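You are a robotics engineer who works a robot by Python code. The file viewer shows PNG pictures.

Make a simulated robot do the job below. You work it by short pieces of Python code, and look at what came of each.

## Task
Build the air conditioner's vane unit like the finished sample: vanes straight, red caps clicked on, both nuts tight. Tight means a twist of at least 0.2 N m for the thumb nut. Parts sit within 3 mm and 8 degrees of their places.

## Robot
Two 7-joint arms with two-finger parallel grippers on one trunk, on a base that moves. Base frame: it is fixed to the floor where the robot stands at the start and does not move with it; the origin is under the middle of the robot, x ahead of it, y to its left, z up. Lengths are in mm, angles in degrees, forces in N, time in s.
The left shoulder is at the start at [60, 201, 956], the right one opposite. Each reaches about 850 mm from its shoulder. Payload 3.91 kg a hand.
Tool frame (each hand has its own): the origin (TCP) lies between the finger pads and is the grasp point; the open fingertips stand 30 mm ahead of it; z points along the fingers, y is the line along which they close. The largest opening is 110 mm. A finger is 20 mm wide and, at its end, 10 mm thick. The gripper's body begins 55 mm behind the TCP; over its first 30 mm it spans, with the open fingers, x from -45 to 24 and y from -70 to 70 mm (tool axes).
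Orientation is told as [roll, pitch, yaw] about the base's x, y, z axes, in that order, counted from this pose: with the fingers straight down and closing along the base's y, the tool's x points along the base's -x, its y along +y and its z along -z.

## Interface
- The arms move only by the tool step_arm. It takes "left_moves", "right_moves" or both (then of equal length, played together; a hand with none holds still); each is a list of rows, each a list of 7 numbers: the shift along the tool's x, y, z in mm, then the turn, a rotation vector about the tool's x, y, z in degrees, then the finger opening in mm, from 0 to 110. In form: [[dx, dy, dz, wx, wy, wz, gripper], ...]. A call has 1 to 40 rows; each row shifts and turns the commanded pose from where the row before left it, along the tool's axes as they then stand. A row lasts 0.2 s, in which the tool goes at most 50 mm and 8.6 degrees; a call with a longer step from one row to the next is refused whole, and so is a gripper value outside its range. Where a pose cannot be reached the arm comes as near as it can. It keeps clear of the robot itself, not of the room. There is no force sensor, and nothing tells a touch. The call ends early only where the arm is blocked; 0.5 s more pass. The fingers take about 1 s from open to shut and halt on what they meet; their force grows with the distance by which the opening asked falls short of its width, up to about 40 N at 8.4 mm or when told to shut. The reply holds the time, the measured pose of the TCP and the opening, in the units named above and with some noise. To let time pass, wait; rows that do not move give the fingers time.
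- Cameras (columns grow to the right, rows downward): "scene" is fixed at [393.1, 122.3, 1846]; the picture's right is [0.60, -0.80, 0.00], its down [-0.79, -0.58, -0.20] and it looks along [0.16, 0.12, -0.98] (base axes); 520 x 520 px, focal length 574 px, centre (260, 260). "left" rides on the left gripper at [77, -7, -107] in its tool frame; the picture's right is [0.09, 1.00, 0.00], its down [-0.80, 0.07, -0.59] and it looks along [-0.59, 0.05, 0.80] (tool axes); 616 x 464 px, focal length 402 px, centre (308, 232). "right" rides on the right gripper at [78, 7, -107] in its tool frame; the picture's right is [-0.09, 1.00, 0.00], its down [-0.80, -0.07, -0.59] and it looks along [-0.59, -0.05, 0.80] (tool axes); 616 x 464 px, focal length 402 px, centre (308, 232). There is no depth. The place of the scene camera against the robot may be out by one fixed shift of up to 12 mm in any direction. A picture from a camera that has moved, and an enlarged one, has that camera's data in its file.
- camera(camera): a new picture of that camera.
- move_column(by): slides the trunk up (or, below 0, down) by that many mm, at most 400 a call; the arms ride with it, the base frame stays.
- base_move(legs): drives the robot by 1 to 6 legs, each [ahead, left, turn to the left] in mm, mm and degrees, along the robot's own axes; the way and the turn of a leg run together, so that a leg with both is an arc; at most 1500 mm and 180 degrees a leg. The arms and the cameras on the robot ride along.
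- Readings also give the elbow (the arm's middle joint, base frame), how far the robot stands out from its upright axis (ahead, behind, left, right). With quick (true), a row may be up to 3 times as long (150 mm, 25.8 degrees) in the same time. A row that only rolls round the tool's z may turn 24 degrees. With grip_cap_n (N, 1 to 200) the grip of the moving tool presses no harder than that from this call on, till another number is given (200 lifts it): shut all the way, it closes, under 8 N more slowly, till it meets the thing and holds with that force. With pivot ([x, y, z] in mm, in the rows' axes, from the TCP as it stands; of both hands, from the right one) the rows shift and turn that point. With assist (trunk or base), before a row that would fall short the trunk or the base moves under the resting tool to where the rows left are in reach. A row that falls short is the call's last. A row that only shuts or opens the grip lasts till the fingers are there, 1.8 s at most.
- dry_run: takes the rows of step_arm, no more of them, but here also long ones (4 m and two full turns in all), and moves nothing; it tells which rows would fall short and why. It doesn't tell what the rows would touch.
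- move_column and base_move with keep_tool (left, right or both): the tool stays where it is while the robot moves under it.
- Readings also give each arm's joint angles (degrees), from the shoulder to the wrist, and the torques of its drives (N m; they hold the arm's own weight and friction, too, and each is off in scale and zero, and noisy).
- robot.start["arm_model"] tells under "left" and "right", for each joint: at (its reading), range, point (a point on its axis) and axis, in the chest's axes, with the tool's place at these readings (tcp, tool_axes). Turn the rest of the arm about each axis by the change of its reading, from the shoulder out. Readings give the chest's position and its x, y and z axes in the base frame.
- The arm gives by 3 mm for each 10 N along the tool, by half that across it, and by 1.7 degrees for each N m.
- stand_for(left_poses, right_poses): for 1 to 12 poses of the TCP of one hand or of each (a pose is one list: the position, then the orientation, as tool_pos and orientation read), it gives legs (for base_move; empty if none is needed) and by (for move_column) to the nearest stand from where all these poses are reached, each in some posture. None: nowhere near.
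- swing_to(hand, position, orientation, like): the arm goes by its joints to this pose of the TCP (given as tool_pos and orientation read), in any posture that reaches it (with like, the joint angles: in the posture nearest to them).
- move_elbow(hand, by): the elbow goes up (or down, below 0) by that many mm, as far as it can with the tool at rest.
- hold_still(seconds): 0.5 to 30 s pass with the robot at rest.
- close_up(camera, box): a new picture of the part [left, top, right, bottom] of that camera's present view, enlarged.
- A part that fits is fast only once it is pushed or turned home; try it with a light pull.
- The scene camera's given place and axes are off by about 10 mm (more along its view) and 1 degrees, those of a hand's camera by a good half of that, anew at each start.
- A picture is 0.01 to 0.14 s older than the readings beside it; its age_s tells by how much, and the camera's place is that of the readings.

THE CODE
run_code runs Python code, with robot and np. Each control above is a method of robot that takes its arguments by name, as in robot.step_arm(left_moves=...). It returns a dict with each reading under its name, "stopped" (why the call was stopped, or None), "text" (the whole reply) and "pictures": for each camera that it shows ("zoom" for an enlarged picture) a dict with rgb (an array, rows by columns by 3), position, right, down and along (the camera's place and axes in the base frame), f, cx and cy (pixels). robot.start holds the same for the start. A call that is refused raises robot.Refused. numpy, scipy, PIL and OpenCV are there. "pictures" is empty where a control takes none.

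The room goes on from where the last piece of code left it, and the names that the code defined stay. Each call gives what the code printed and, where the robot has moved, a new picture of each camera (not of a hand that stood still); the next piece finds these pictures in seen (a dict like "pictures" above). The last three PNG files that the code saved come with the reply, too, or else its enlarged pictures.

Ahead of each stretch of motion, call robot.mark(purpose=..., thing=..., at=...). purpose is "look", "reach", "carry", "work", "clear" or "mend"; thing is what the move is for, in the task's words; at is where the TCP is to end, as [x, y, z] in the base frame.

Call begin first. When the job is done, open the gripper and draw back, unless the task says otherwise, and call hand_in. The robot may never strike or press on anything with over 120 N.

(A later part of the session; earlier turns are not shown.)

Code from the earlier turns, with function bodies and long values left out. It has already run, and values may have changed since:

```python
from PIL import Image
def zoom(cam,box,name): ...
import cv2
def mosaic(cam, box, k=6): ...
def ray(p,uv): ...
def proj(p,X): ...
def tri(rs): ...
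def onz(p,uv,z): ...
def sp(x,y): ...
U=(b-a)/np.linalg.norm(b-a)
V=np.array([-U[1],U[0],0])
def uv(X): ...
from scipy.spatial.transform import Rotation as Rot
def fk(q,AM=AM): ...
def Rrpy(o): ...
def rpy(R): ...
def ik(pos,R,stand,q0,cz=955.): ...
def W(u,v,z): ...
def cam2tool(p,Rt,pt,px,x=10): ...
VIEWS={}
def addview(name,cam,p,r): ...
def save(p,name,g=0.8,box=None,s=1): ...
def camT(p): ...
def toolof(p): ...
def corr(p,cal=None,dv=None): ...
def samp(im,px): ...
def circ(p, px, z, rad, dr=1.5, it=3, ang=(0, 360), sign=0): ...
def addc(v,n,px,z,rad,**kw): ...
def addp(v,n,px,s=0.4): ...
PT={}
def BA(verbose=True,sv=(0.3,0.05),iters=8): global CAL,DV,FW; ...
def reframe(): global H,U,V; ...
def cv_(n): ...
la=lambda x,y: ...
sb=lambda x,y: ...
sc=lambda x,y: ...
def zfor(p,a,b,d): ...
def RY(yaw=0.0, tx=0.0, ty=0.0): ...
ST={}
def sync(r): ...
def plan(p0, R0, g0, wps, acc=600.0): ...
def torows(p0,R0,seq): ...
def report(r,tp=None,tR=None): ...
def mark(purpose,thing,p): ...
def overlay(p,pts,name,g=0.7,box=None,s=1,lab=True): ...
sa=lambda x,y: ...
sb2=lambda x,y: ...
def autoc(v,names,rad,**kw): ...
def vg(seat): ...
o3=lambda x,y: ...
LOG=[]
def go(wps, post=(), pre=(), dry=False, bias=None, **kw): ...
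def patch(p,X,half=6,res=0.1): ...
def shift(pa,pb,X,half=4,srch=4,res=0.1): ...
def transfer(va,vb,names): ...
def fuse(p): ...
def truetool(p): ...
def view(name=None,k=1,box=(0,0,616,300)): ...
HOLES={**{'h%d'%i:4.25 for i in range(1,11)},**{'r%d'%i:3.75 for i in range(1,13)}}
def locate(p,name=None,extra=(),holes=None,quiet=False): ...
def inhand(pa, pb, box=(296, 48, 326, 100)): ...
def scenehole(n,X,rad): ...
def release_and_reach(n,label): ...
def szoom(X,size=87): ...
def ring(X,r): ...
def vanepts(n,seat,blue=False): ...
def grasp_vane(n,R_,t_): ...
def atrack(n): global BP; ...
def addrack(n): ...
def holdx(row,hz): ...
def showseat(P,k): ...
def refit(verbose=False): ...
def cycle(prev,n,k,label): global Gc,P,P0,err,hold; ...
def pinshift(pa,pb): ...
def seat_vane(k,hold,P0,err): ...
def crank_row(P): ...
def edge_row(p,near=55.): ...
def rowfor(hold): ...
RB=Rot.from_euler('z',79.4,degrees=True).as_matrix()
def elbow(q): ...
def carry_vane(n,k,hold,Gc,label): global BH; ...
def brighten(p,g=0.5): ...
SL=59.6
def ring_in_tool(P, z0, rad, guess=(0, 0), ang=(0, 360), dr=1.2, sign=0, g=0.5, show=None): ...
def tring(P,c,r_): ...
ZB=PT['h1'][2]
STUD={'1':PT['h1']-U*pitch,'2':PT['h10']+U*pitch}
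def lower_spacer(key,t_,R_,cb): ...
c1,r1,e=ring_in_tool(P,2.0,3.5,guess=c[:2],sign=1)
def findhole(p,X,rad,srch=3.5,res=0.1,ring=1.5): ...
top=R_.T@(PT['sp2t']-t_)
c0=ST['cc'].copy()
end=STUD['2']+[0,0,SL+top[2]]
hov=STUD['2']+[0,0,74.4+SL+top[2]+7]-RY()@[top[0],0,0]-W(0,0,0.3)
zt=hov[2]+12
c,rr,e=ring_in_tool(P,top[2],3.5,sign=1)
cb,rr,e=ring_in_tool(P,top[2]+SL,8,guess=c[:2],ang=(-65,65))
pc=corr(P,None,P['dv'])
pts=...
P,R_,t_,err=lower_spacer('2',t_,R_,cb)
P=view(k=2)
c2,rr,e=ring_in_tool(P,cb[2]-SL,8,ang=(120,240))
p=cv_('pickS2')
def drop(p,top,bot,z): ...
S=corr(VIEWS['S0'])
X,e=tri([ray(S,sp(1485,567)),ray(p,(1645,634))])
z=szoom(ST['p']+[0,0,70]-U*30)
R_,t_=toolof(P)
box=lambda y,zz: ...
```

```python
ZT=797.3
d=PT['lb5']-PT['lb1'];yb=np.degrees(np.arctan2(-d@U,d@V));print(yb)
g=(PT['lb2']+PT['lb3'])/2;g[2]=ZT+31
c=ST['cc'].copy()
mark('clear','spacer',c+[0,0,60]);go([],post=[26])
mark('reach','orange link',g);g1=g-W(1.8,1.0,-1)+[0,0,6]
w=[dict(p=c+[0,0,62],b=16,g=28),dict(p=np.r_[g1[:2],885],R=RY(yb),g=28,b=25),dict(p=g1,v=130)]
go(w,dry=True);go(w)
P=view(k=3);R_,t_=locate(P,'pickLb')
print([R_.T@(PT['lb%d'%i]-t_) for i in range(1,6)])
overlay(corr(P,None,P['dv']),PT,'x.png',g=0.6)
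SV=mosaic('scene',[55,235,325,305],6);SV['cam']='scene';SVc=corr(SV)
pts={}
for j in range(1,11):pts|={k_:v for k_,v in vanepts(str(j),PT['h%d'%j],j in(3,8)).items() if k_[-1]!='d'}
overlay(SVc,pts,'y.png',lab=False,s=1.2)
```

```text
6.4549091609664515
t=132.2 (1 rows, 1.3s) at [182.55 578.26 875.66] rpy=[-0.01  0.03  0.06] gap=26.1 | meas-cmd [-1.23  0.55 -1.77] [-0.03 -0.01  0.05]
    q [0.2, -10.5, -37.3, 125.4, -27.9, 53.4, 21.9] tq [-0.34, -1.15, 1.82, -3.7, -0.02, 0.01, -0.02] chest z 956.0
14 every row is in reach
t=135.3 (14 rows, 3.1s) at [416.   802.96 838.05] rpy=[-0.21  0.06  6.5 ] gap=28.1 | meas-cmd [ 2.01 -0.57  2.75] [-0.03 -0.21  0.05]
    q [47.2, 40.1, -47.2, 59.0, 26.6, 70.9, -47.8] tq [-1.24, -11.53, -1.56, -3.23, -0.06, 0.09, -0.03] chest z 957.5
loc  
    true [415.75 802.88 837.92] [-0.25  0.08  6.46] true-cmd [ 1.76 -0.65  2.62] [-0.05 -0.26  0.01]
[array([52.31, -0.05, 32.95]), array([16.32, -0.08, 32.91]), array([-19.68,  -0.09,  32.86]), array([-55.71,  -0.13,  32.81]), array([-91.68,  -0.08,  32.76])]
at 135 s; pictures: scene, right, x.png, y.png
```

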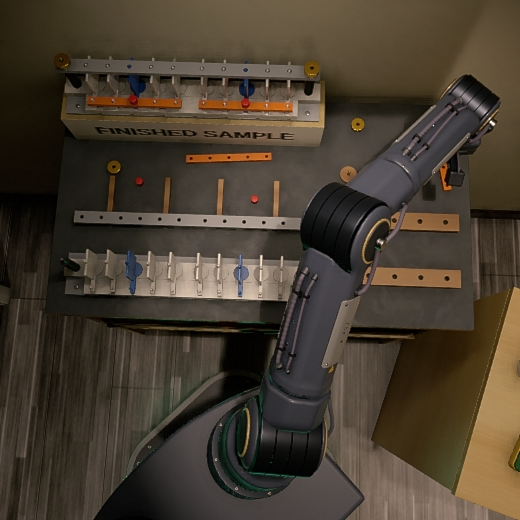

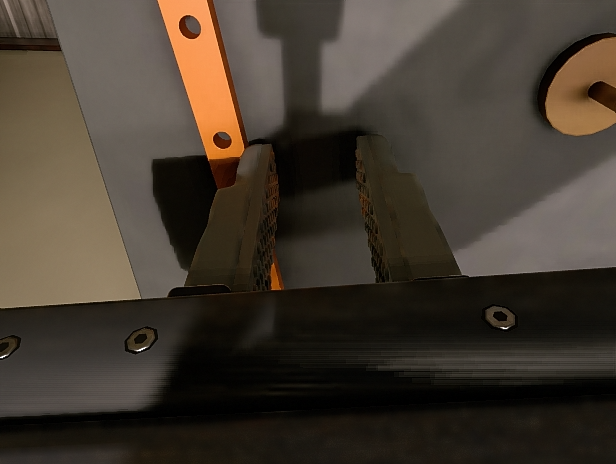

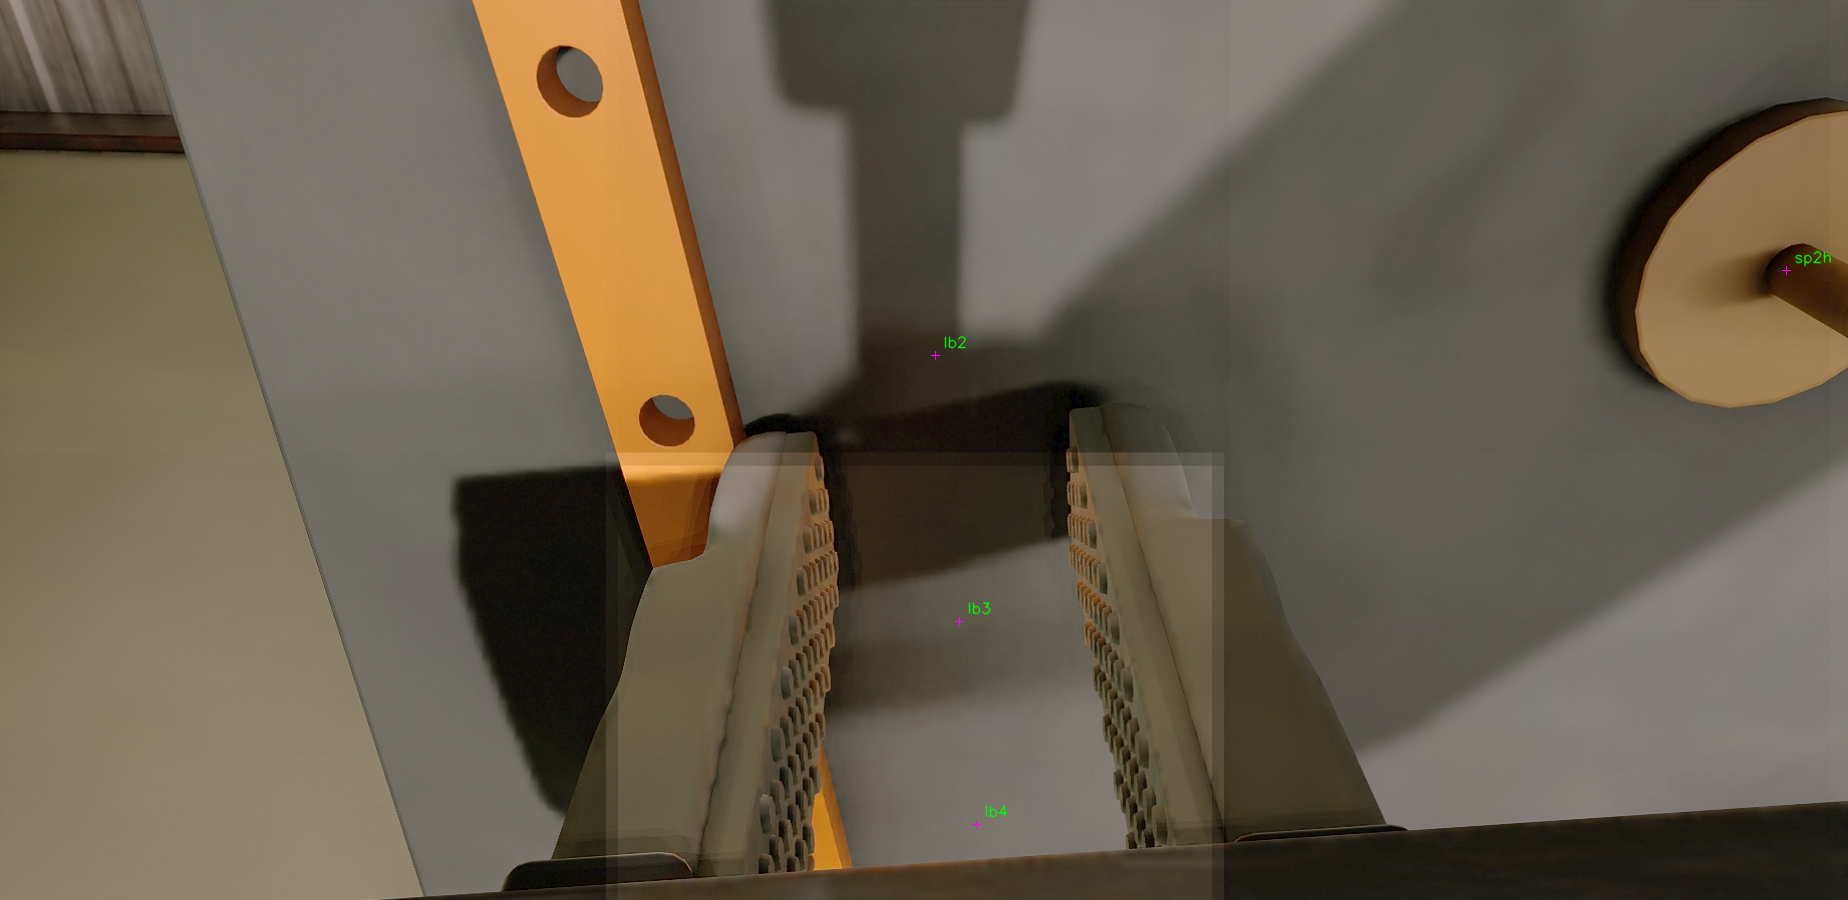

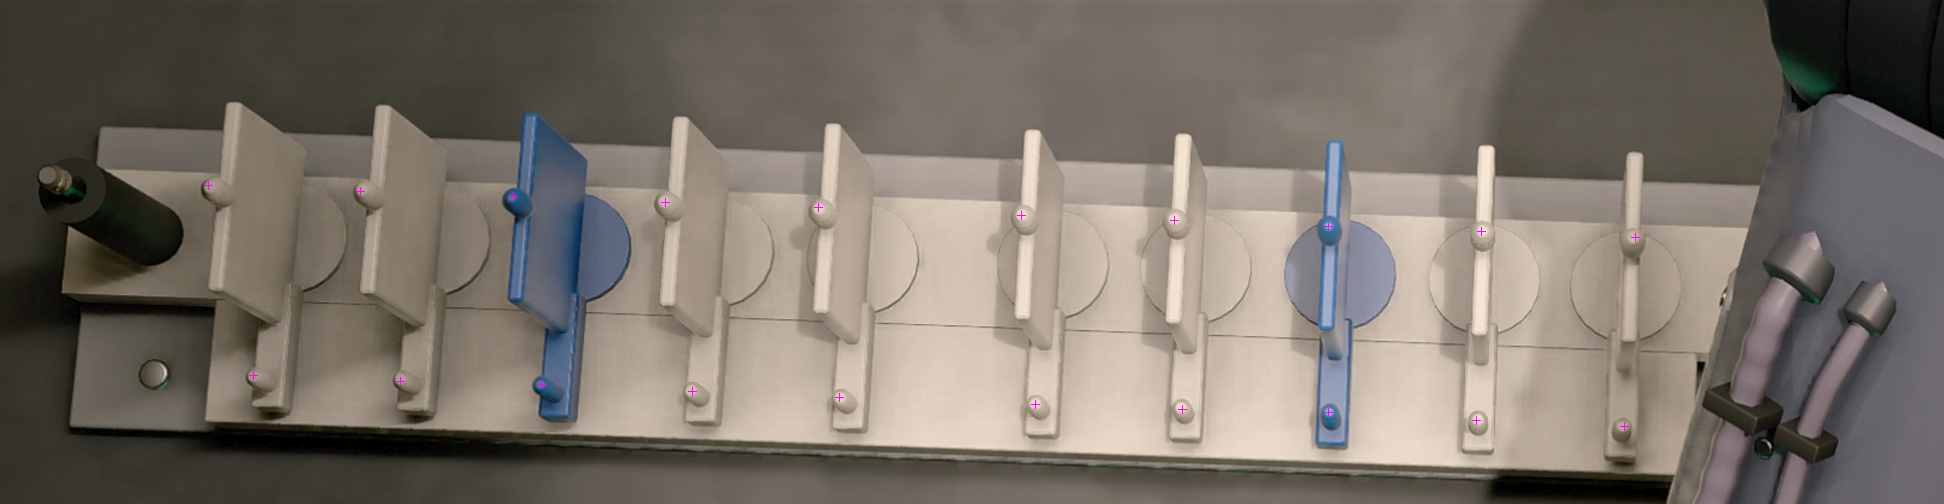

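```python
for s_ in LOG[-1]['seq']:print(uv(s_[0]).round(1),round(s_[2],1))
pc=corr(P)
for z in (803,805.1,807):
    A=[circ(pc,np.array(q),z,3.2,dr=1)[1:] for q in [(570,81),(667,420)]]
    print(z,[uv(a[2]) for a in A],[round(a[0],2) for a in A],np.linalg.norm(A[0][2]-A[1][2]),[R_.T@(a[2]-t_) for a in A])
z=szoom(W(440,800,805));overlay(z,{n:PT[n] for n in PT if n[:2]=='lb'},'x.png',s=2,g=0.6)
r=robot.camera(camera='scene');print(ST['r']['text'])
```

```text
[183.8 577.7 888.9] 26.4
[183.8 577.7 917.9] 27.3
[187.4 581.3 935.6] 28.0
[203.2 596.7 934.8] 28.0
[232.3 625.3 927.9] 28.0
[264.3 656.7 920.4] 28.0
[296.2 688.  912.9] 28.0
[328.1 719.3 905.3] 28.0
[360.  750.6 897.8] 28.0
[389.  779.1 890.9] 28.0
[407.5 797.1 882.7] 28.0
[413.8 803.3 865.3] 28.0
[414.  803.5 843.6] 28.0
[414.  803.5 835.3] 28.0
803 [array([455.33, 759.97, 803.  ]), array([449.4 , 796.17, 803.  ])] [np.float64(3.28), np.float64(3.27)] 36.67651482347861 [array([ 47.04, -34.34,  35.14]), array([ 10.41, -32.52,  35.08])]
805.1 [array([454.78, 759.6 , 805.1 ]), array([448.94, 795.23, 805.1 ])] [np.float64(3.23), np.float64(3.22)] 36.10198704741896 [array([ 47.35, -33.76,  33.04]), array([ 11.29, -31.97,  32.98])]
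807 [array([454.28, 759.26, 807.  ]), array([448.52, 794.38, 807.  ])] [np.float64(3.19), np.float64(3.18)] 35.58239345138242 [array([ 47.63, -33.24,  31.14]), array([ 12.09, -31.47,  31.08])]
time: 135.3
left_tool_pos: [58.5, 468.1, 1078.3]
left_orientation: [-0.1, 0.1, 79.4]
left_finger_gap: 110.2
left_joint angles: [-24.3, 13.9, -0.6, 83.0, -18.1, 91.3, 24.6]
left_joint torques: [-3.03, -6.72, 1.63, -6.02, 0.1, -0.04, 0.05]
left_elbow: [-122.1, 213.3, 1275.7]
right_tool_pos: [896.2, 118.1, 837.8]
right_orientation: [-0.3, 0.1, 41.3]
right_finger_gap: 28.1
right_joint angles: [47.2, 40.1, -47.2, 59.0, 26.6, 70.9, -47.8]
right_joint torques: [-1.24, -11.53, -1.56, -3.23, -0.06, 0.09, -0.03]
right_elbow: [601.6, 154.6, 1146.7]
right joints allow a turn about the tool's z of: [230.0, -140.0]
trunk travel left (down, up): [-400.0, 190.0]
robot x, y, heading: [133.6, 26.9, 79.4]
stands out: [469.0, 287.0, 355.0, 795.0]
chest position: [131.9, 30.2, 957.5]
chest axes: [[0.1836, 0.983, -0.0013], [-0.983, 0.1836, 0.0008], [0.001, 0.0011, 1.0]]
at 135 s; pictures: x.png
```

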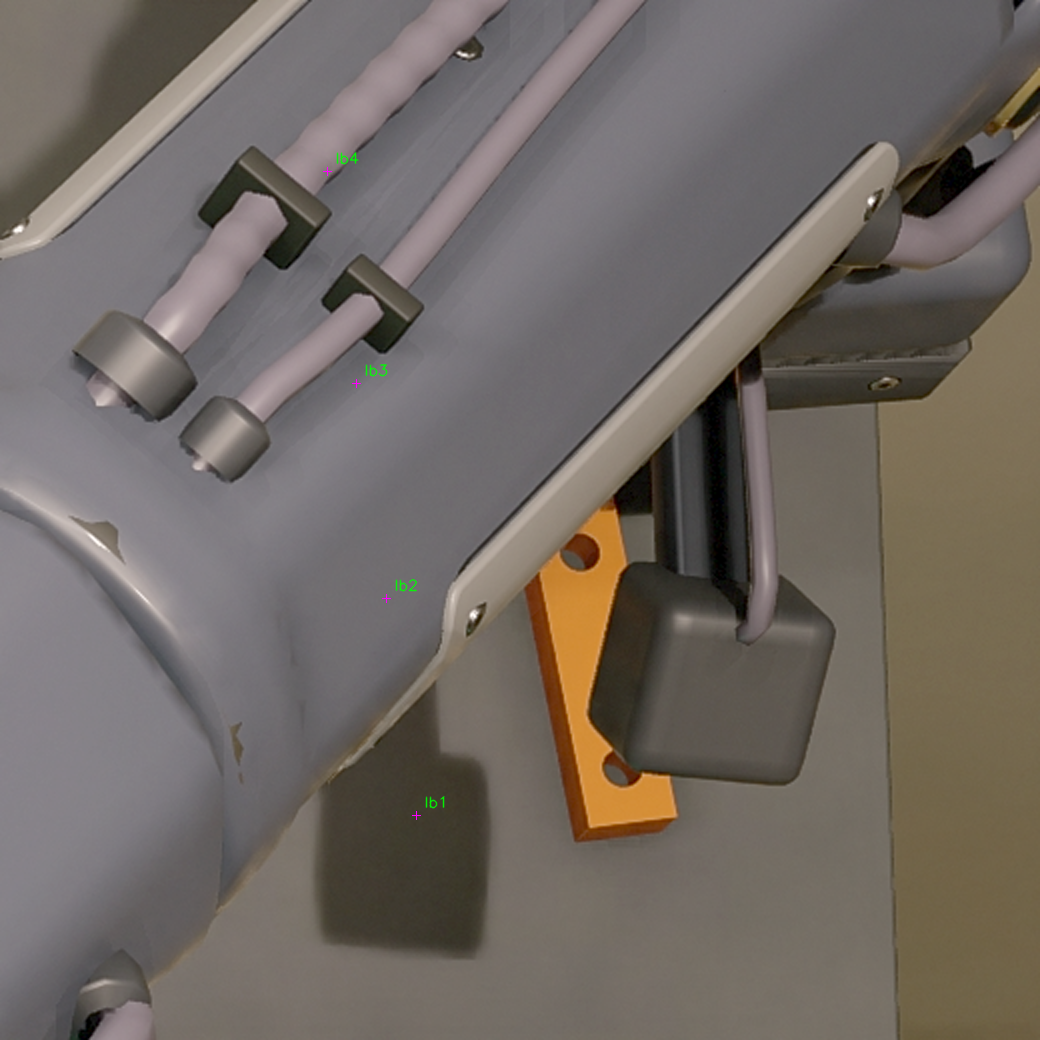

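```python
CH=np.array([131,29.5,955.5])
def jac(q):
    p,R,P_=fk(q);J=np.zeros((6,7))
    for i in range(7):
        d=np.zeros(7);d[i]=0.01;p2,R2_,_=fk(q+d);J[:3,i]=(p2-p)/0.01;J[3:,i]=Rot.from_matrix(R2_@R.T).as_rotvec()*300/0.01
    return p,R,J
def sim(q0,p0,R0,seq,kn=0.,qn=None,ch=CH):
    q=np.array(q0,float);out=[q.copy()];pa,Ra,_=fk(q)
    off=pa-RB.T@(p0-ch);Ro=Ra@(RB.T@R0).T
    for X,Rn,g in seq:
        pt=RB.T@(X-ch)+off;Rt=Ro@RB.T@Rn
        for it in range(6):
            p,R,J=jac(q);e=np.r_[pt-p,Rot.from_matrix(Rt@R.T).as_rotvec()*300]
            Ji=J.T@np.linalg.inv(J@J.T+0.02*np.eye(6));dq=Ji@e
            if kn and it<2:dq+=(np.eye(7)-Ji@J)@(kn*(qn-q))
            q+=dq*min(1,6/max(abs(dq).max(),1e-9))
        out.append(q.copy())
    return np.array(out)
np.set_printoptions(precision=1)
for i in range(1,len(LOG)):
    if len(LOG[i]['seq'])>10:
        a,b=LOG[i-1],LOG[i];Q=sim(a['q'],a['cc'],a['cR'],b['seq'])
        print(i,uv(b['cc']).round(),'real',b['q'][:3],'sim',Q[-1][:3],'max/row',abs(np.diff(Q,axis=0)).max(0))
print(Q)
np.set_printoptions(precision=2)
```

```text
2 [-190.  561.  910.] real [-18.2  30.1  -3.4] sim [-18.9  30.3  -4.2] max/row [2.2 7.1 6.  5.3 2.5 8.4 7.5]
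5 [258. 672. 875.] real [ 22.2   6.3 -36.3] sim [ 21.5   6.2 -36.8] max/row [4.  5.5 4.8 5.2 2.5 4.7 9.6]
7 [-153.  561.  906.] real [-18.   25.1  -6.3] sim [-16.5  25.2  -4.4] max/row [3.9 4.9 4.5 3.9 3.  3.6 9.6]
10 [305. 567. 875.] real [  0.1 -18.8 -58.2] sim [  0.2 -18.3 -58.4] max/row [3.  6.5 6.4 6.  1.9 5.5 8.5]
12 [-117.  562.  906.] real [-9.5 20.   0.6] sim [-9.9 19.9  0.4] max/row [2.3 7.  6.7 4.1 2.1 7.6 8.2]
15 [305. 672. 876.] real [ 29.3   7.9 -37.7] sim [ 29.    7.6 -37.6] max/row [ 4.3  5.2  5.5  4.2  3.7  5.2 10.4]
17 [-80. 561. 906.] real [-9.5 14.9 -3.1] sim [-9.7 15.1 -3.3] max/row [ 4.3  4.   4.7  3.9  3.8  3.2 10.2]
20 [352. 671. 876.] real [ 28.3  11.5 -49. ] sim [ 30.   11.2 -47. ] max/row [ 3.9  4.7  5.9  5.1  5.3  5.3 11. ]
22 [-45. 561. 908.] real [-13.3   9.9 -10.8] sim [-15.   10.2 -12.8] max/row [ 5.6  3.4  5.   4.6  6.1  2.9 11.5]
25 [399. 671. 876.] real [ 30.8  17.5 -58.2] sim [ 31.4  17.9 -58.3] max/row [ 6.9  6.5  7.7  6.2  9.5  5.7 13.9]
27 [  3. 560. 909.] real [-18.4   3.5 -21.5] sim [-21.5   3.2 -24.4] max/row [ 9.5  5.1  5.4  5.   8.7  2.7 13.4]
30 [447. 671. 875.] real [ -49.   -29.5 -107.5] sim [ 37.6  25.9 -64.9] max/row [21.6 14.8 17.3  7.3 22.   6.3 22.6]
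32 [ 40. 559. 907.] real [-33.5  -2.1 -40.2] sim [-36.5  -2.  -43.3] max/row [ 6.4  5.4 11.8  6.1  4.4  3.1  9.7]
35 [352. 566. 876.] real [-23.8 -46.6 -64.3] sim [-22.9 -44.6 -65.3] max/row [3.2 7.1 3.9 3.4 4.3 7.1 7.2]
37 [ 76. 561. 909.] real [-24.7  -7.6 -36. ] sim [-25.2  -7.8 -36.1] max/row [2.4 6.  5.3 3.9 3.7 6.1 7.3]
40 [400. 566. 876.] real [-20.5 -44.1 -70.3] sim [-20.  -43.4 -70.4] max/row [2.8 6.1 4.8 4.6 3.6 7.3 7.4]
42 [112. 561. 908.] real [-14.3 -11.6 -31.7] sim [-15.5 -11.8 -32.7] max/row [2.5 4.8 5.5 4.8 3.4 6.1 7.6]
45 [446. 566. 876.] real [-19.  -41.5 -76.5] sim [-18.6 -39.  -78.1] max/row [2.5 4.9 6.7 5.7 3.  7.3 7.9]
47 [148. 560. 909.] real [ -5.3 -15.7 -29.5] sim [ -5.8 -15.6 -30. ] max/row [2.7 3.4 6.7 5.9 2.8 5.9 7.5]
50 [269. 777. 864.] real [ 23.1  27.1 -46.2] sim [ 22.5  27.4 -46.8] max/row [ 8.   9.3  7.8  8.9 10.6  7.3 12.2]
52 [-224.  576.  960.] real [-37.2  36.8 -31.3] sim [-37.6  36.5 -31.5] max/row [8.6 4.9 2.2 5.5 4.7 5.4 9.2]
57 [323. 776. 864.] real [ 31.3  28.6 -46. ] sim [ 30.5  28.6 -47.1] max/row [8.8 4.7 2.  5.9 5.1 4.7 9.2]
59 [183. 577. 959.] real [ -2.  -19.5 -28. ] sim [ -2.6 -19.8 -28.9] max/row [10.2  9.7  8.  10.5 10.6  5.2 12.8]
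64 [414. 804. 835.] real [ 47.2  40.1 -47.2] sim [ 47.3  40.3 -47. ] max/row [11.1 10.4  9.3 10.6 13.4  7.2 16. ]
[[  0.2 -10.5 -37.3 125.4 -27.9  53.4  21.9]
 [ -0.1 -12.2 -35.9 124.4 -28.3  56.4  22.7]
 [ -0.7 -15.8 -32.5 121.5 -28.6  63.7  24.1]
 [ -0.9 -17.2 -31.4 118.9 -28.4  67.7  23.6]
 [ -0.7 -15.2 -35.4 115.9 -27.5  66.9  18.3]
 [ -0.4  -9.9 -43.8 110.4 -23.6  64.2   7.5]
 [  1.   -1.7 -53.1 103.5 -14.6  61.6  -6.8]
 [  8.4   8.7 -57.8  95.7  -1.2  61.3 -22.8]
 [ 19.5  17.5 -56.3  86.8   9.5  64.  -34.2]
 [ 30.1  24.9 -53.3  76.7  16.7  68.  -41.1]
 [ 38.9  31.3 -50.6  66.1  21.6  72.5 -44.8]
 [ 44.4  35.7 -48.8  58.7  24.4  75.3 -46.3]
 [ 46.6  38.1 -47.9  57.1  25.8  74.5 -46.9]
 [ 47.1  39.7 -47.3  58.5  26.6  71.8 -47.5]
 [ 47.3  40.3 -47.   59.   27.   70.8 -47.7]]
at 135 s; pictures: none, as the robot has not moved
```

```python
h1_,h2_=W(454.72,759.56,805.3),W(448.9,795.1,805.3);dd=(h2_-h1_)/np.linalg.norm(h2_-h1_)
for i in range(5):PT['lc%d'%(i+1)]=h1_+dd*36*i;HOLES['lc%d'%(i+1)]=3.2;HOLES.pop('lb%d'%(i+1),None)
yb=np.degrees(np.arctan2(-dd@U,dd@V));print(yb)
g=(PT['lc2']+PT['lc3'])/2;g[2]=ZT+31
mark('mend','orange link',g)
c=ST['cc'].copy();b=ST['p']-c;b[2]=0
go([dict(p=c+[0,0,11],v=60,b=6),dict(p=np.r_[(g-b)[:2],c[2]+11],R=RY(yb),v=80,b=5),dict(p=np.r_[(g-b)[:2],c[2]+5],v=60)])
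P=view(k=3);R_,t_=locate(P)
print([R_.T@(PT['lc%d'%i]-t_) for i in range(1,6)],ST['r']['chest position'])
overlay(corr(P,None,P['dv']),{n:PT[n] for n in PT if n[:2]=='lc'},'x.png',g=0.6)
```

```text
9.300159839515985
t=137.4 (5 rows, 2.1s) at [444.66 811.58 841.56] rpy=[0.19 0.02 9.01] gap=28.2 | meas-cmd [ 0.68 -1.83  1.26] [-0.05  0.19 -0.29]
    q [53.8, 42.8, -44.9, 50.4, 27.9, 75.7, -51.3] tq [-2.27, -14.57, -2.16, -3.97, -0.11, -0.04, 0.0] chest z 957.4
loc lc3:0.2 lc4:0.2 
    true [445.87 810.98 841.6 ] [0.17 0.03 8.96] true-cmd [ 1.88 -2.44  1.3 ] [-0.06  0.17 -0.34]
[array([52.15, -0.84, 36.33]), array([16.15, -0.63, 36.31]), array([-19.85,  -0.41,  36.29]), array([-55.85,  -0.2 ,  36.27]), array([-91.85,   0.01,  36.25])] [132.3, 30.2, 957.4]
at 137 s; pictures: scene, right, x.png
```

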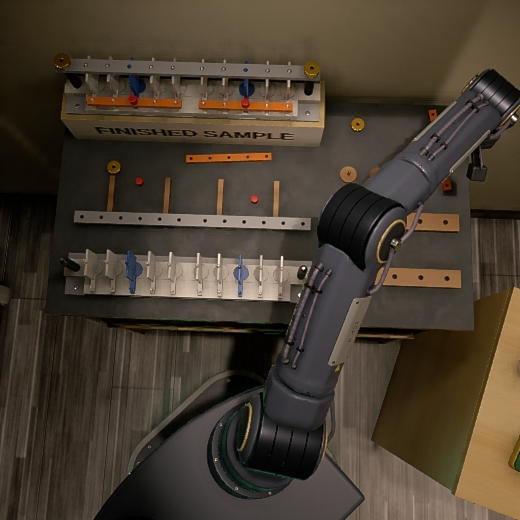

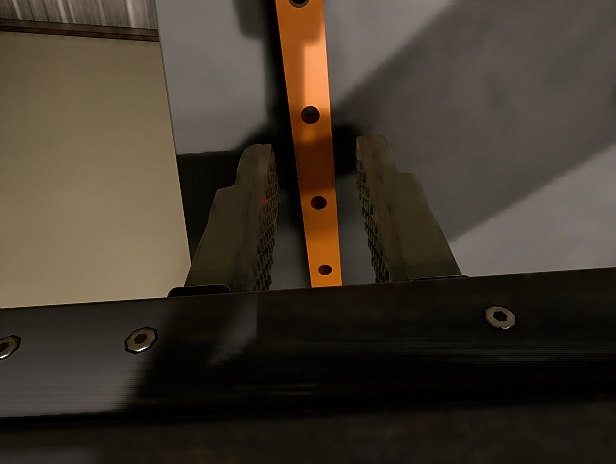

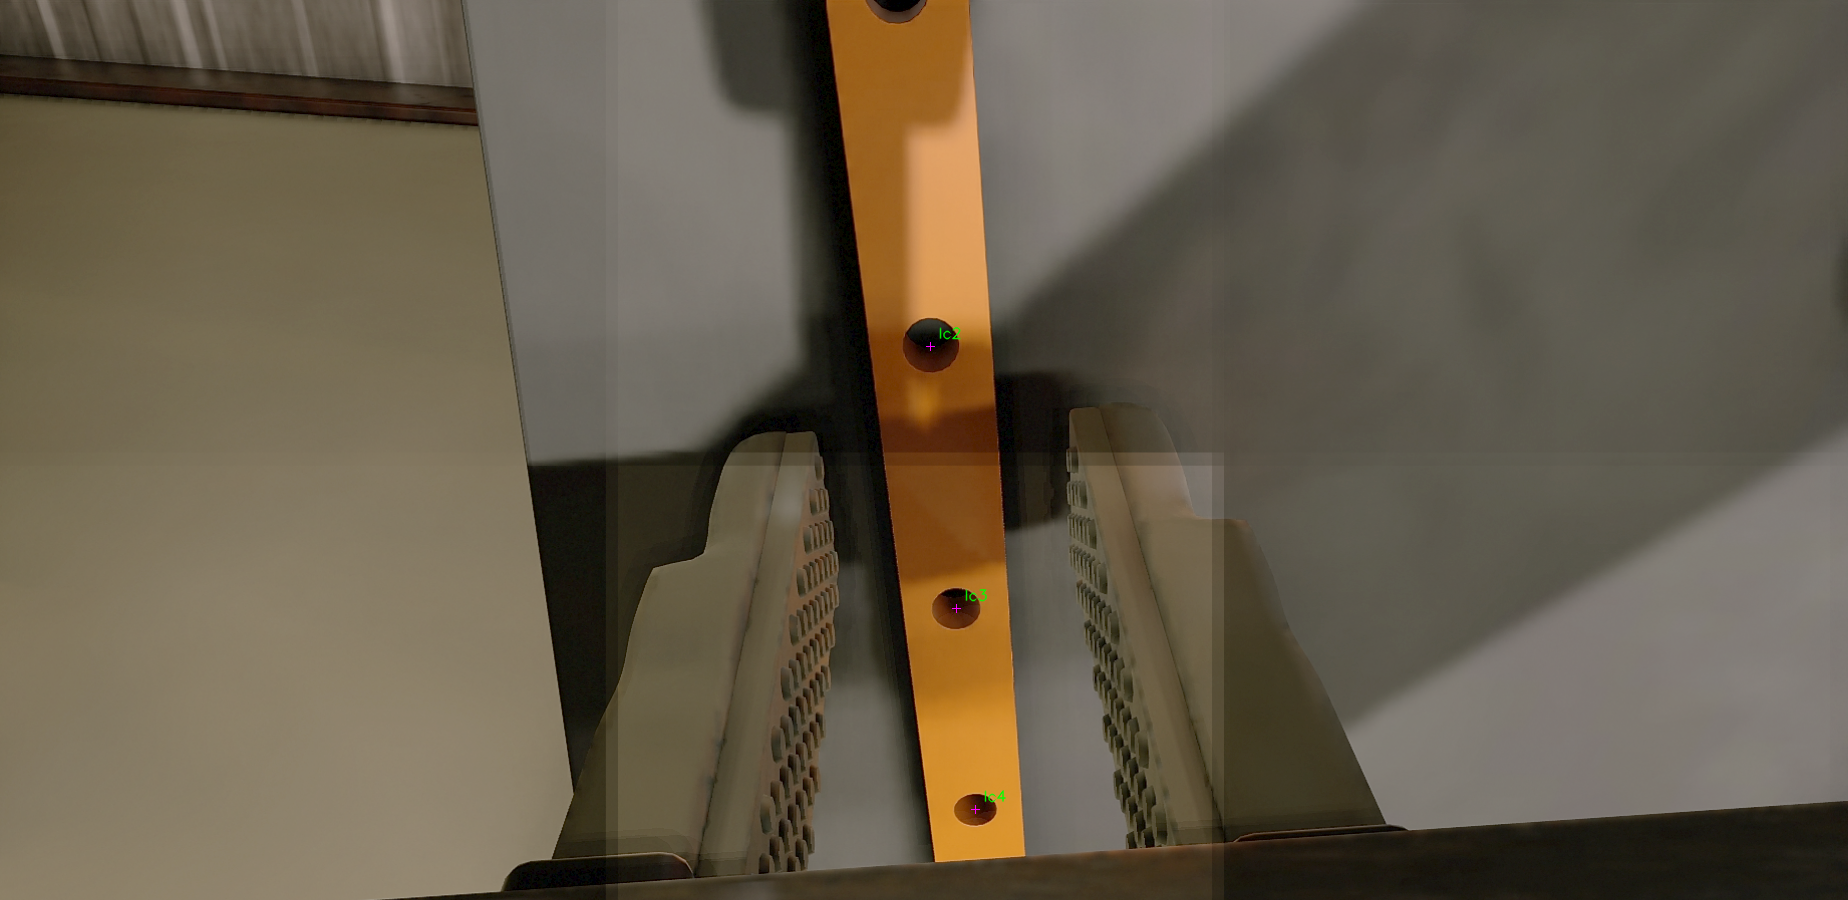

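```python
go([dict(p=ST['cc']+R_@[-1.8,-0.5,12.3],v=40)],post=[0])
def link_in_hand(P,z0=24.,xs=(18,-18,-54),show=None):
    out=[]
    for x in xs:
        best=None
        for dx in (0,-1.5,1.5):
            c,rr,e=ring_in_tool(P,z0,3.2,guess=(x+dx,0),dr=1.3,sign=1,g=0.7)
            if best is None or e+abs(rr-3.2)<best[2]+abs(best[1]-3.2):best=(c,rr,e)
        out.append(best);print('  hole',best[0],round(best[1],3),round(best[2],3))
    if show:overlay(corr(P),{str(i):tring(P,o[0],o[1]) for i,o in enumerate(out)},show,g=0.6)
    return out
P=view(k=3);hs_=link_in_hand(P,show='x.png');print(hs_[0][0]-hs_[1][0])
```

```text
t=138.9 (3 rows, 1.5s) at [445.71 812.88 830.65] rpy=[0.07 0.03 8.98] gap=12.9 | meas-cmd [ 1.54 -2.38  2.65] [-0.04  0.07 -0.32]
    q [54.3, 44.1, -44.5, 50.1, 28.2, 74.6, -51.2] tq [-2.24, -12.28, -1.13, -3.16, 0.07, 0.31, 0.02] chest z 957.4
  hole [18.36  0.04 24.  ] 3.192 0.016
  hole [-17.53  -0.03  24.  ] 3.186 0.022
  hole [-53.39  -0.08  24.  ] 3.172 0.03
[35.89  0.07  0.  ]
at 139 s; pictures: scene, right, x.png
```

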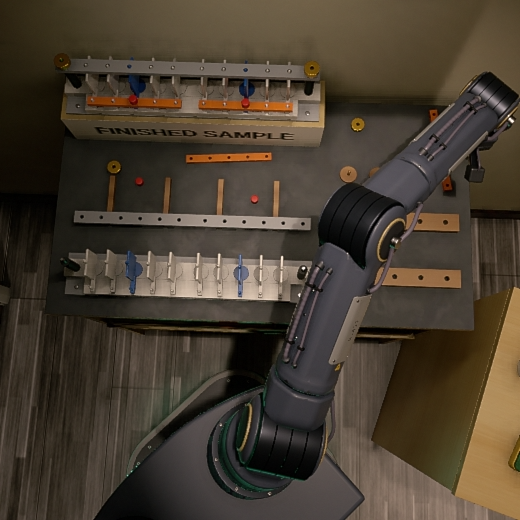

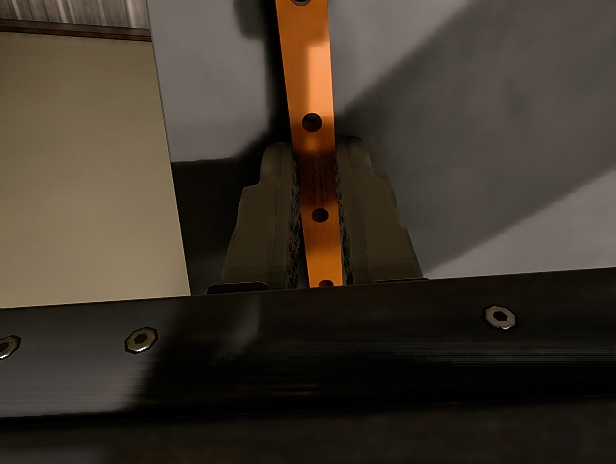

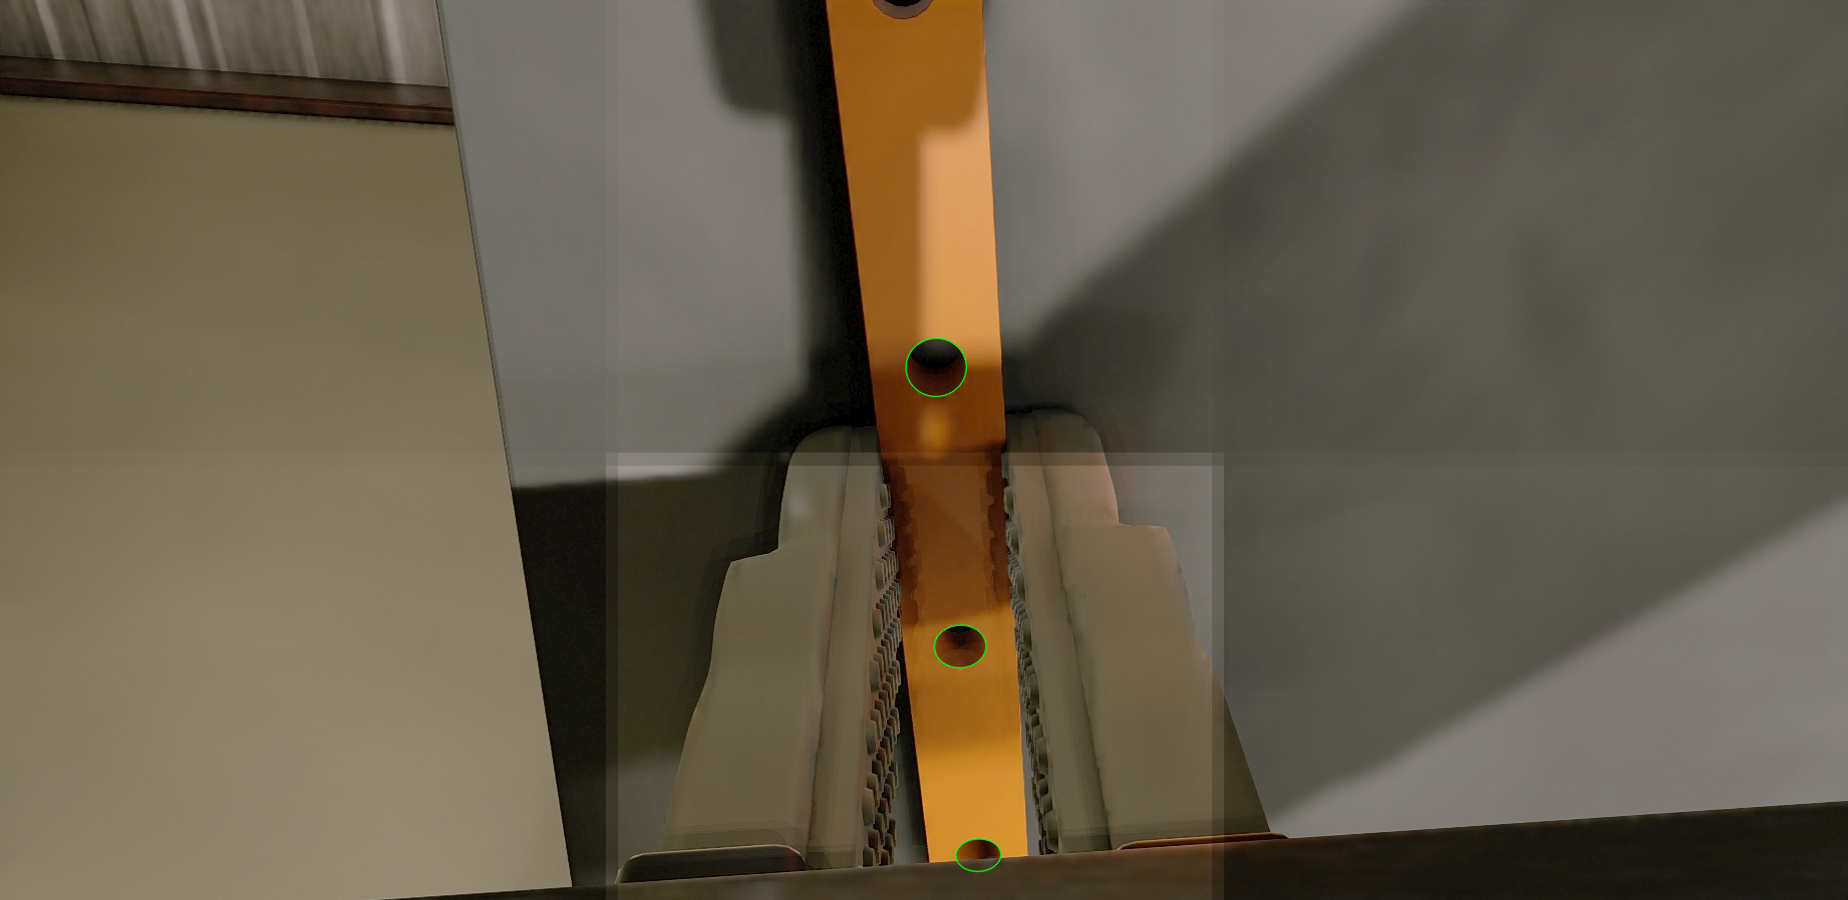

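```python
CR=38.1;ZA=ZB+10.3
CP={j:PT['h%d'%j]-V*CR for j in range(1,11)}
def check(w):
    seq=plan(ST['cc'],ST['cR'],ST['g'],w);Q=sim(ST['r']['right_joint angles'],ST['cc'],ST['cR'],seq)
    print(len(seq),'rows; end',Q[-1].round(),'max/row',abs(np.diff(Q,axis=0)).max(0).round(1),'min elbow z',round(min(elbow(q)[2] for q in Q)));go(w,dry=True)
LH=np.array([-17.8,0,24.4])   # middle hole's top, in the tool
R90=RY(90);end=CP[8]+[0,0,10.3+8]-R90@LH;print(uv(end))
c0=ST['cc'].copy();hov=np.r_[end[:2],922]
w=[dict(p=c0+[0,0,20],v=70),dict(p=np.r_[(c0-V*15-U*15)[:2],950],b=45,v=180),dict(p=np.r_[hov[:2],950],R=R90,b=18,v=190),dict(p=hov,v=100)]
check(w)
mark('carry','orange link onto the right crank pins',end)
go(w)
P=view(k=4);R_,t_=locate(P);hs_=link_in_hand(P,24.4,xs=(18,-18))
def allpts(rng=range(1,11),disk=True):
    pts={}
    for j in rng:pts|={k_:v for k_,v in vanepts(str(j),PT['h%d'%j],j in(3,8)).items() if disk or k_[-1]!='d'}
    return pts
overlay(corr(P,None,P['dv']),allpts()|{n:PT[n] for n in PT if n[0]=='r' and n[1].isdigit()},'x.png',g=0.6,s=0.8)
```

```text
[ 93.09 537.59 860.01]
20 rows; end [ -8. -14. -19. 127. -27.  65. -44.] max/row [7.2 5.8 4.5 9.4 6.9 4.5 4.5] min elbow z 1118
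20 every row is in reach
t=143.9 (20 rows, 5.0s) at [ 93.97 537.85 921.13] rpy=[-0.05 -0.24 89.67] gap=12.6 | meas-cmd [ 0.87  0.26 -0.87] [ 0.05  0.24 -0.33]
    q [-6.0, -13.2, -17.2, 126.8, -26.2, 64.1, -44.9] tq [0.01, -1.54, 1.91, -3.75, -0.13, -0.08, -0.02] chest z 955.9
loc r7:0.2 r8:0.1 r9:0.1 r10:0.3 
    true [ 93.69 538.8  921.11] [-0.11 -0.16 89.7 ] true-cmd [ 0.6   1.21 -0.89] [ 0.11  0.16 -0.3 ]
  hole [18.09 -0.14 24.4 ] 3.054 0.069
  hole [-17.74  -0.06  24.4 ] 3.221 0.023
at 144 s; pictures: scene, right, x.png
```

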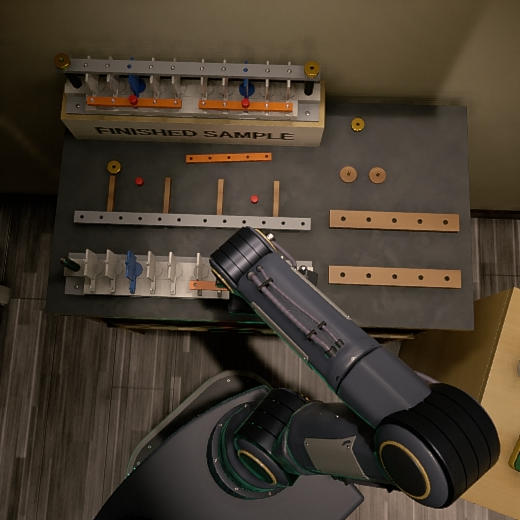

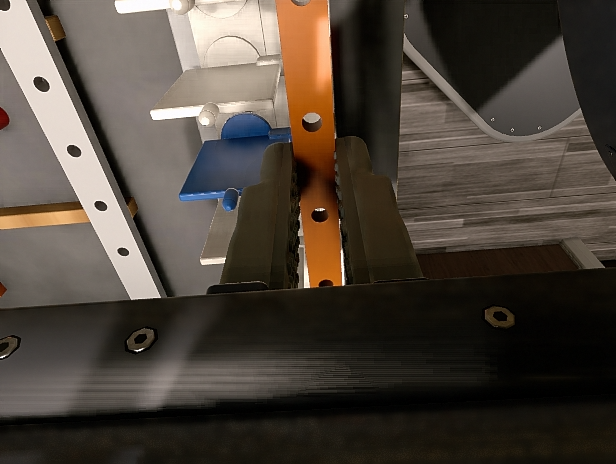

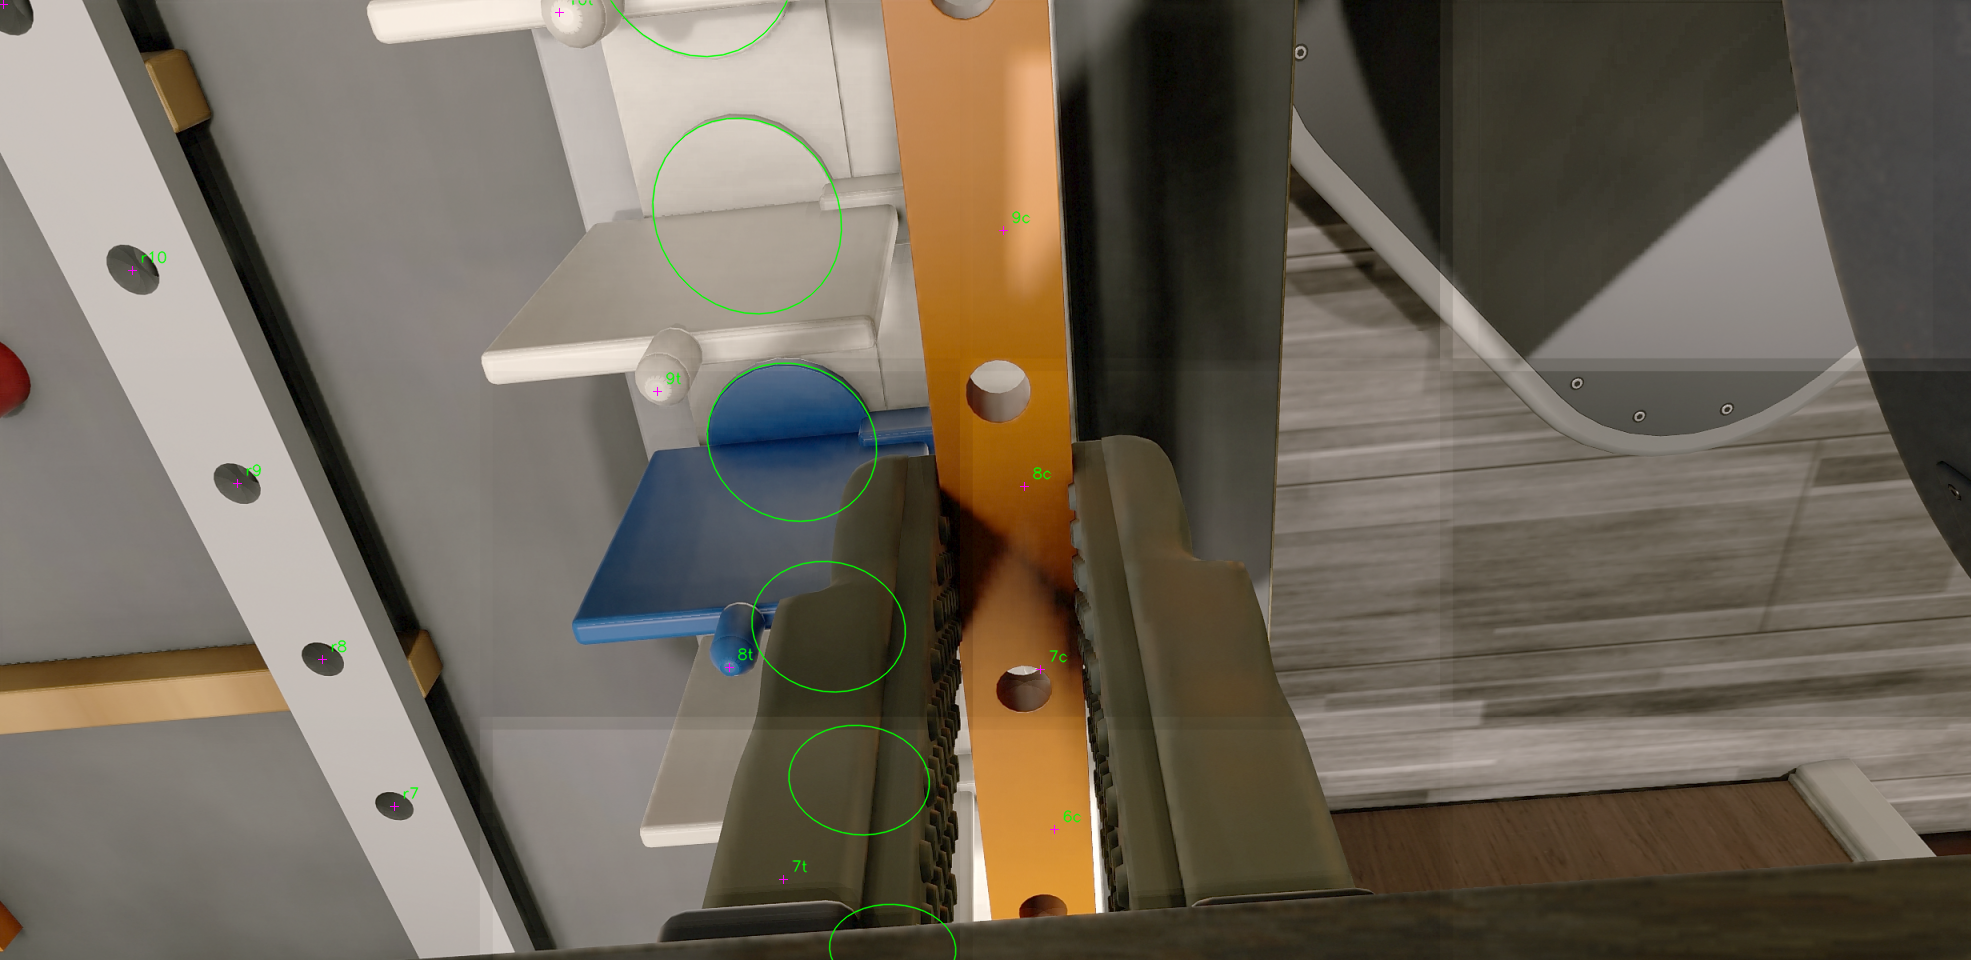

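```python
def tipgrid(p,Xs,name,half=5,res=0.05):
    T=[]
    for X in Xs:
        a=patch(p,X,half,res);a=(255*(a/255.).clip(0,1)**0.8).astype(np.uint8).copy();n=a.shape[0]//2
        for r_ in(1.2,2.5):cv2.circle(a,(n,n),int(r_/res),(0,255,0),1,cv2.LINE_AA)
        T.append(a)
    return np.hstack(T)
A=tipgrid(SVc,[CP[j]+[0,0,25 if j in(3,8) else 20.9] for j in range(1,11)],'');B=tipgrid(SVc,[PT['h%d'%j]+[0,0,68.7] for j in range(1,11)],'')
Image.fromarray(np.vstack([A,B])).save('x.png')
```

```text
at 144 s; pictures: none, as the robot has not moved
```

View /workdir/runs/start0/x.png

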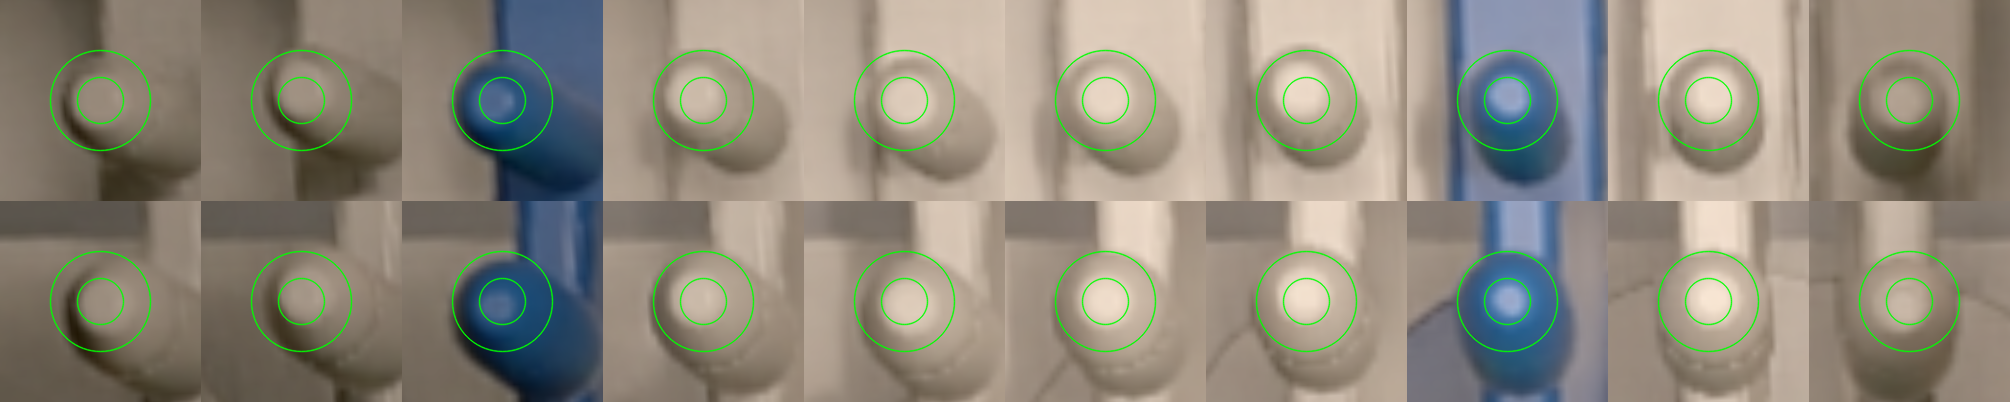

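```python
def link_err(R_,t_,LH,dirn,mid):
    # offsets of the link's five holes (bottom side) from their pins, and the turn that lines it up
    E=[uv(t_+R_@(LH+dirn*36*i+[0,0,8])-CP[mid+i]) for i in range(-2,3)]
    d=R_@dirn;rv=np.cross(d/np.linalg.norm(d),U);up=-R_[:,2];rv=rv+U*(np.cross(up,[0,0,1])@U)
    return np.array(E),rv
def move_held(R_,t_,rv,pt_tool,goal,gain=1.,**kw):
    dR=Rot.from_rotvec(rv).as_matrix();t2=goal-dR@R_@pt_tool;d=t2-t_;d[:2]*=gain
    return dict(p=ST['cc']+d,R=dR@ST['cR'],**kw)
dirn=np.array([1,0.0017,0]);LH=np.array([-17.76,-0.04,24.4])
E,rv=link_err(R_,t_,LH,dirn,8);print(E,np.degrees(uv(rv)))
w=move_held(R_,t_,rv,LH+[0,0,8],CP[8]+[0,0,28.5],v=70)
go([dict(w,p=w['p']+[0,0,30],b=5),w])
P=view(k=4);R_,t_=locate(P);E,rv=link_err(R_,t_,LH,dirn,8);print(E,np.degrees(uv(rv)))
overlay(corr(P,None,P['dv']),allpts()|{n:PT[n] for n in PT if n[0]=='r' and n[1].isdigit()},'x.png',g=0.6,s=0.8)
z=szoom(CP[6]+[0,0,30]);overlay(z,{str(i):ring(t_+R_@(LH+dirn*36*i),3.2) for i in(-2,-1,0)}|{'c%d'%j:CP[j]+[0,0,20.9] for j in(6,7)},'y.png',s=2,lab=False)
```

```text
[[ 0.54  1.89 71.66]
 [ 0.54  1.65 71.55]
 [ 0.55  1.41 71.45]
 [ 0.54  1.17 71.36]
 [ 0.53  0.94 71.25]] [-0.11 -0.16  0.39]
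t=145.1 (4 rows, 1.2s) at [ 91.37 536.47 878.47] rpy=[-0.04  0.32 90.26] gap=12.6 | meas-cmd [-1.08  0.11 -0.62] [ 0.16 -0.16 -0.13]
    q [-4.2, -7.6, -20.1, 131.5, -28.0, 53.5, -45.0] tq [-0.5, -2.33, 1.89, -3.24, -0.14, 0.05, 0.06] chest z 955.9
loc r8:0.4 r9:0.2 
    true [ 92.92 537.39 877.78] [ 0.02  0.36 90.2 ] true-cmd [ 0.46  1.02 -1.32] [ 0.1 -0.2 -0.2]
[[ 0.06 -0.37 27.51]
 [ 0.06 -0.3  27.73]
 [ 0.07 -0.23 27.96]
 [ 0.06 -0.16 28.19]
 [ 0.05 -0.09 28.41]] [ 0.01  0.37 -0.1 ]
at 145 s; pictures: scene, right, x.png, y.png
```

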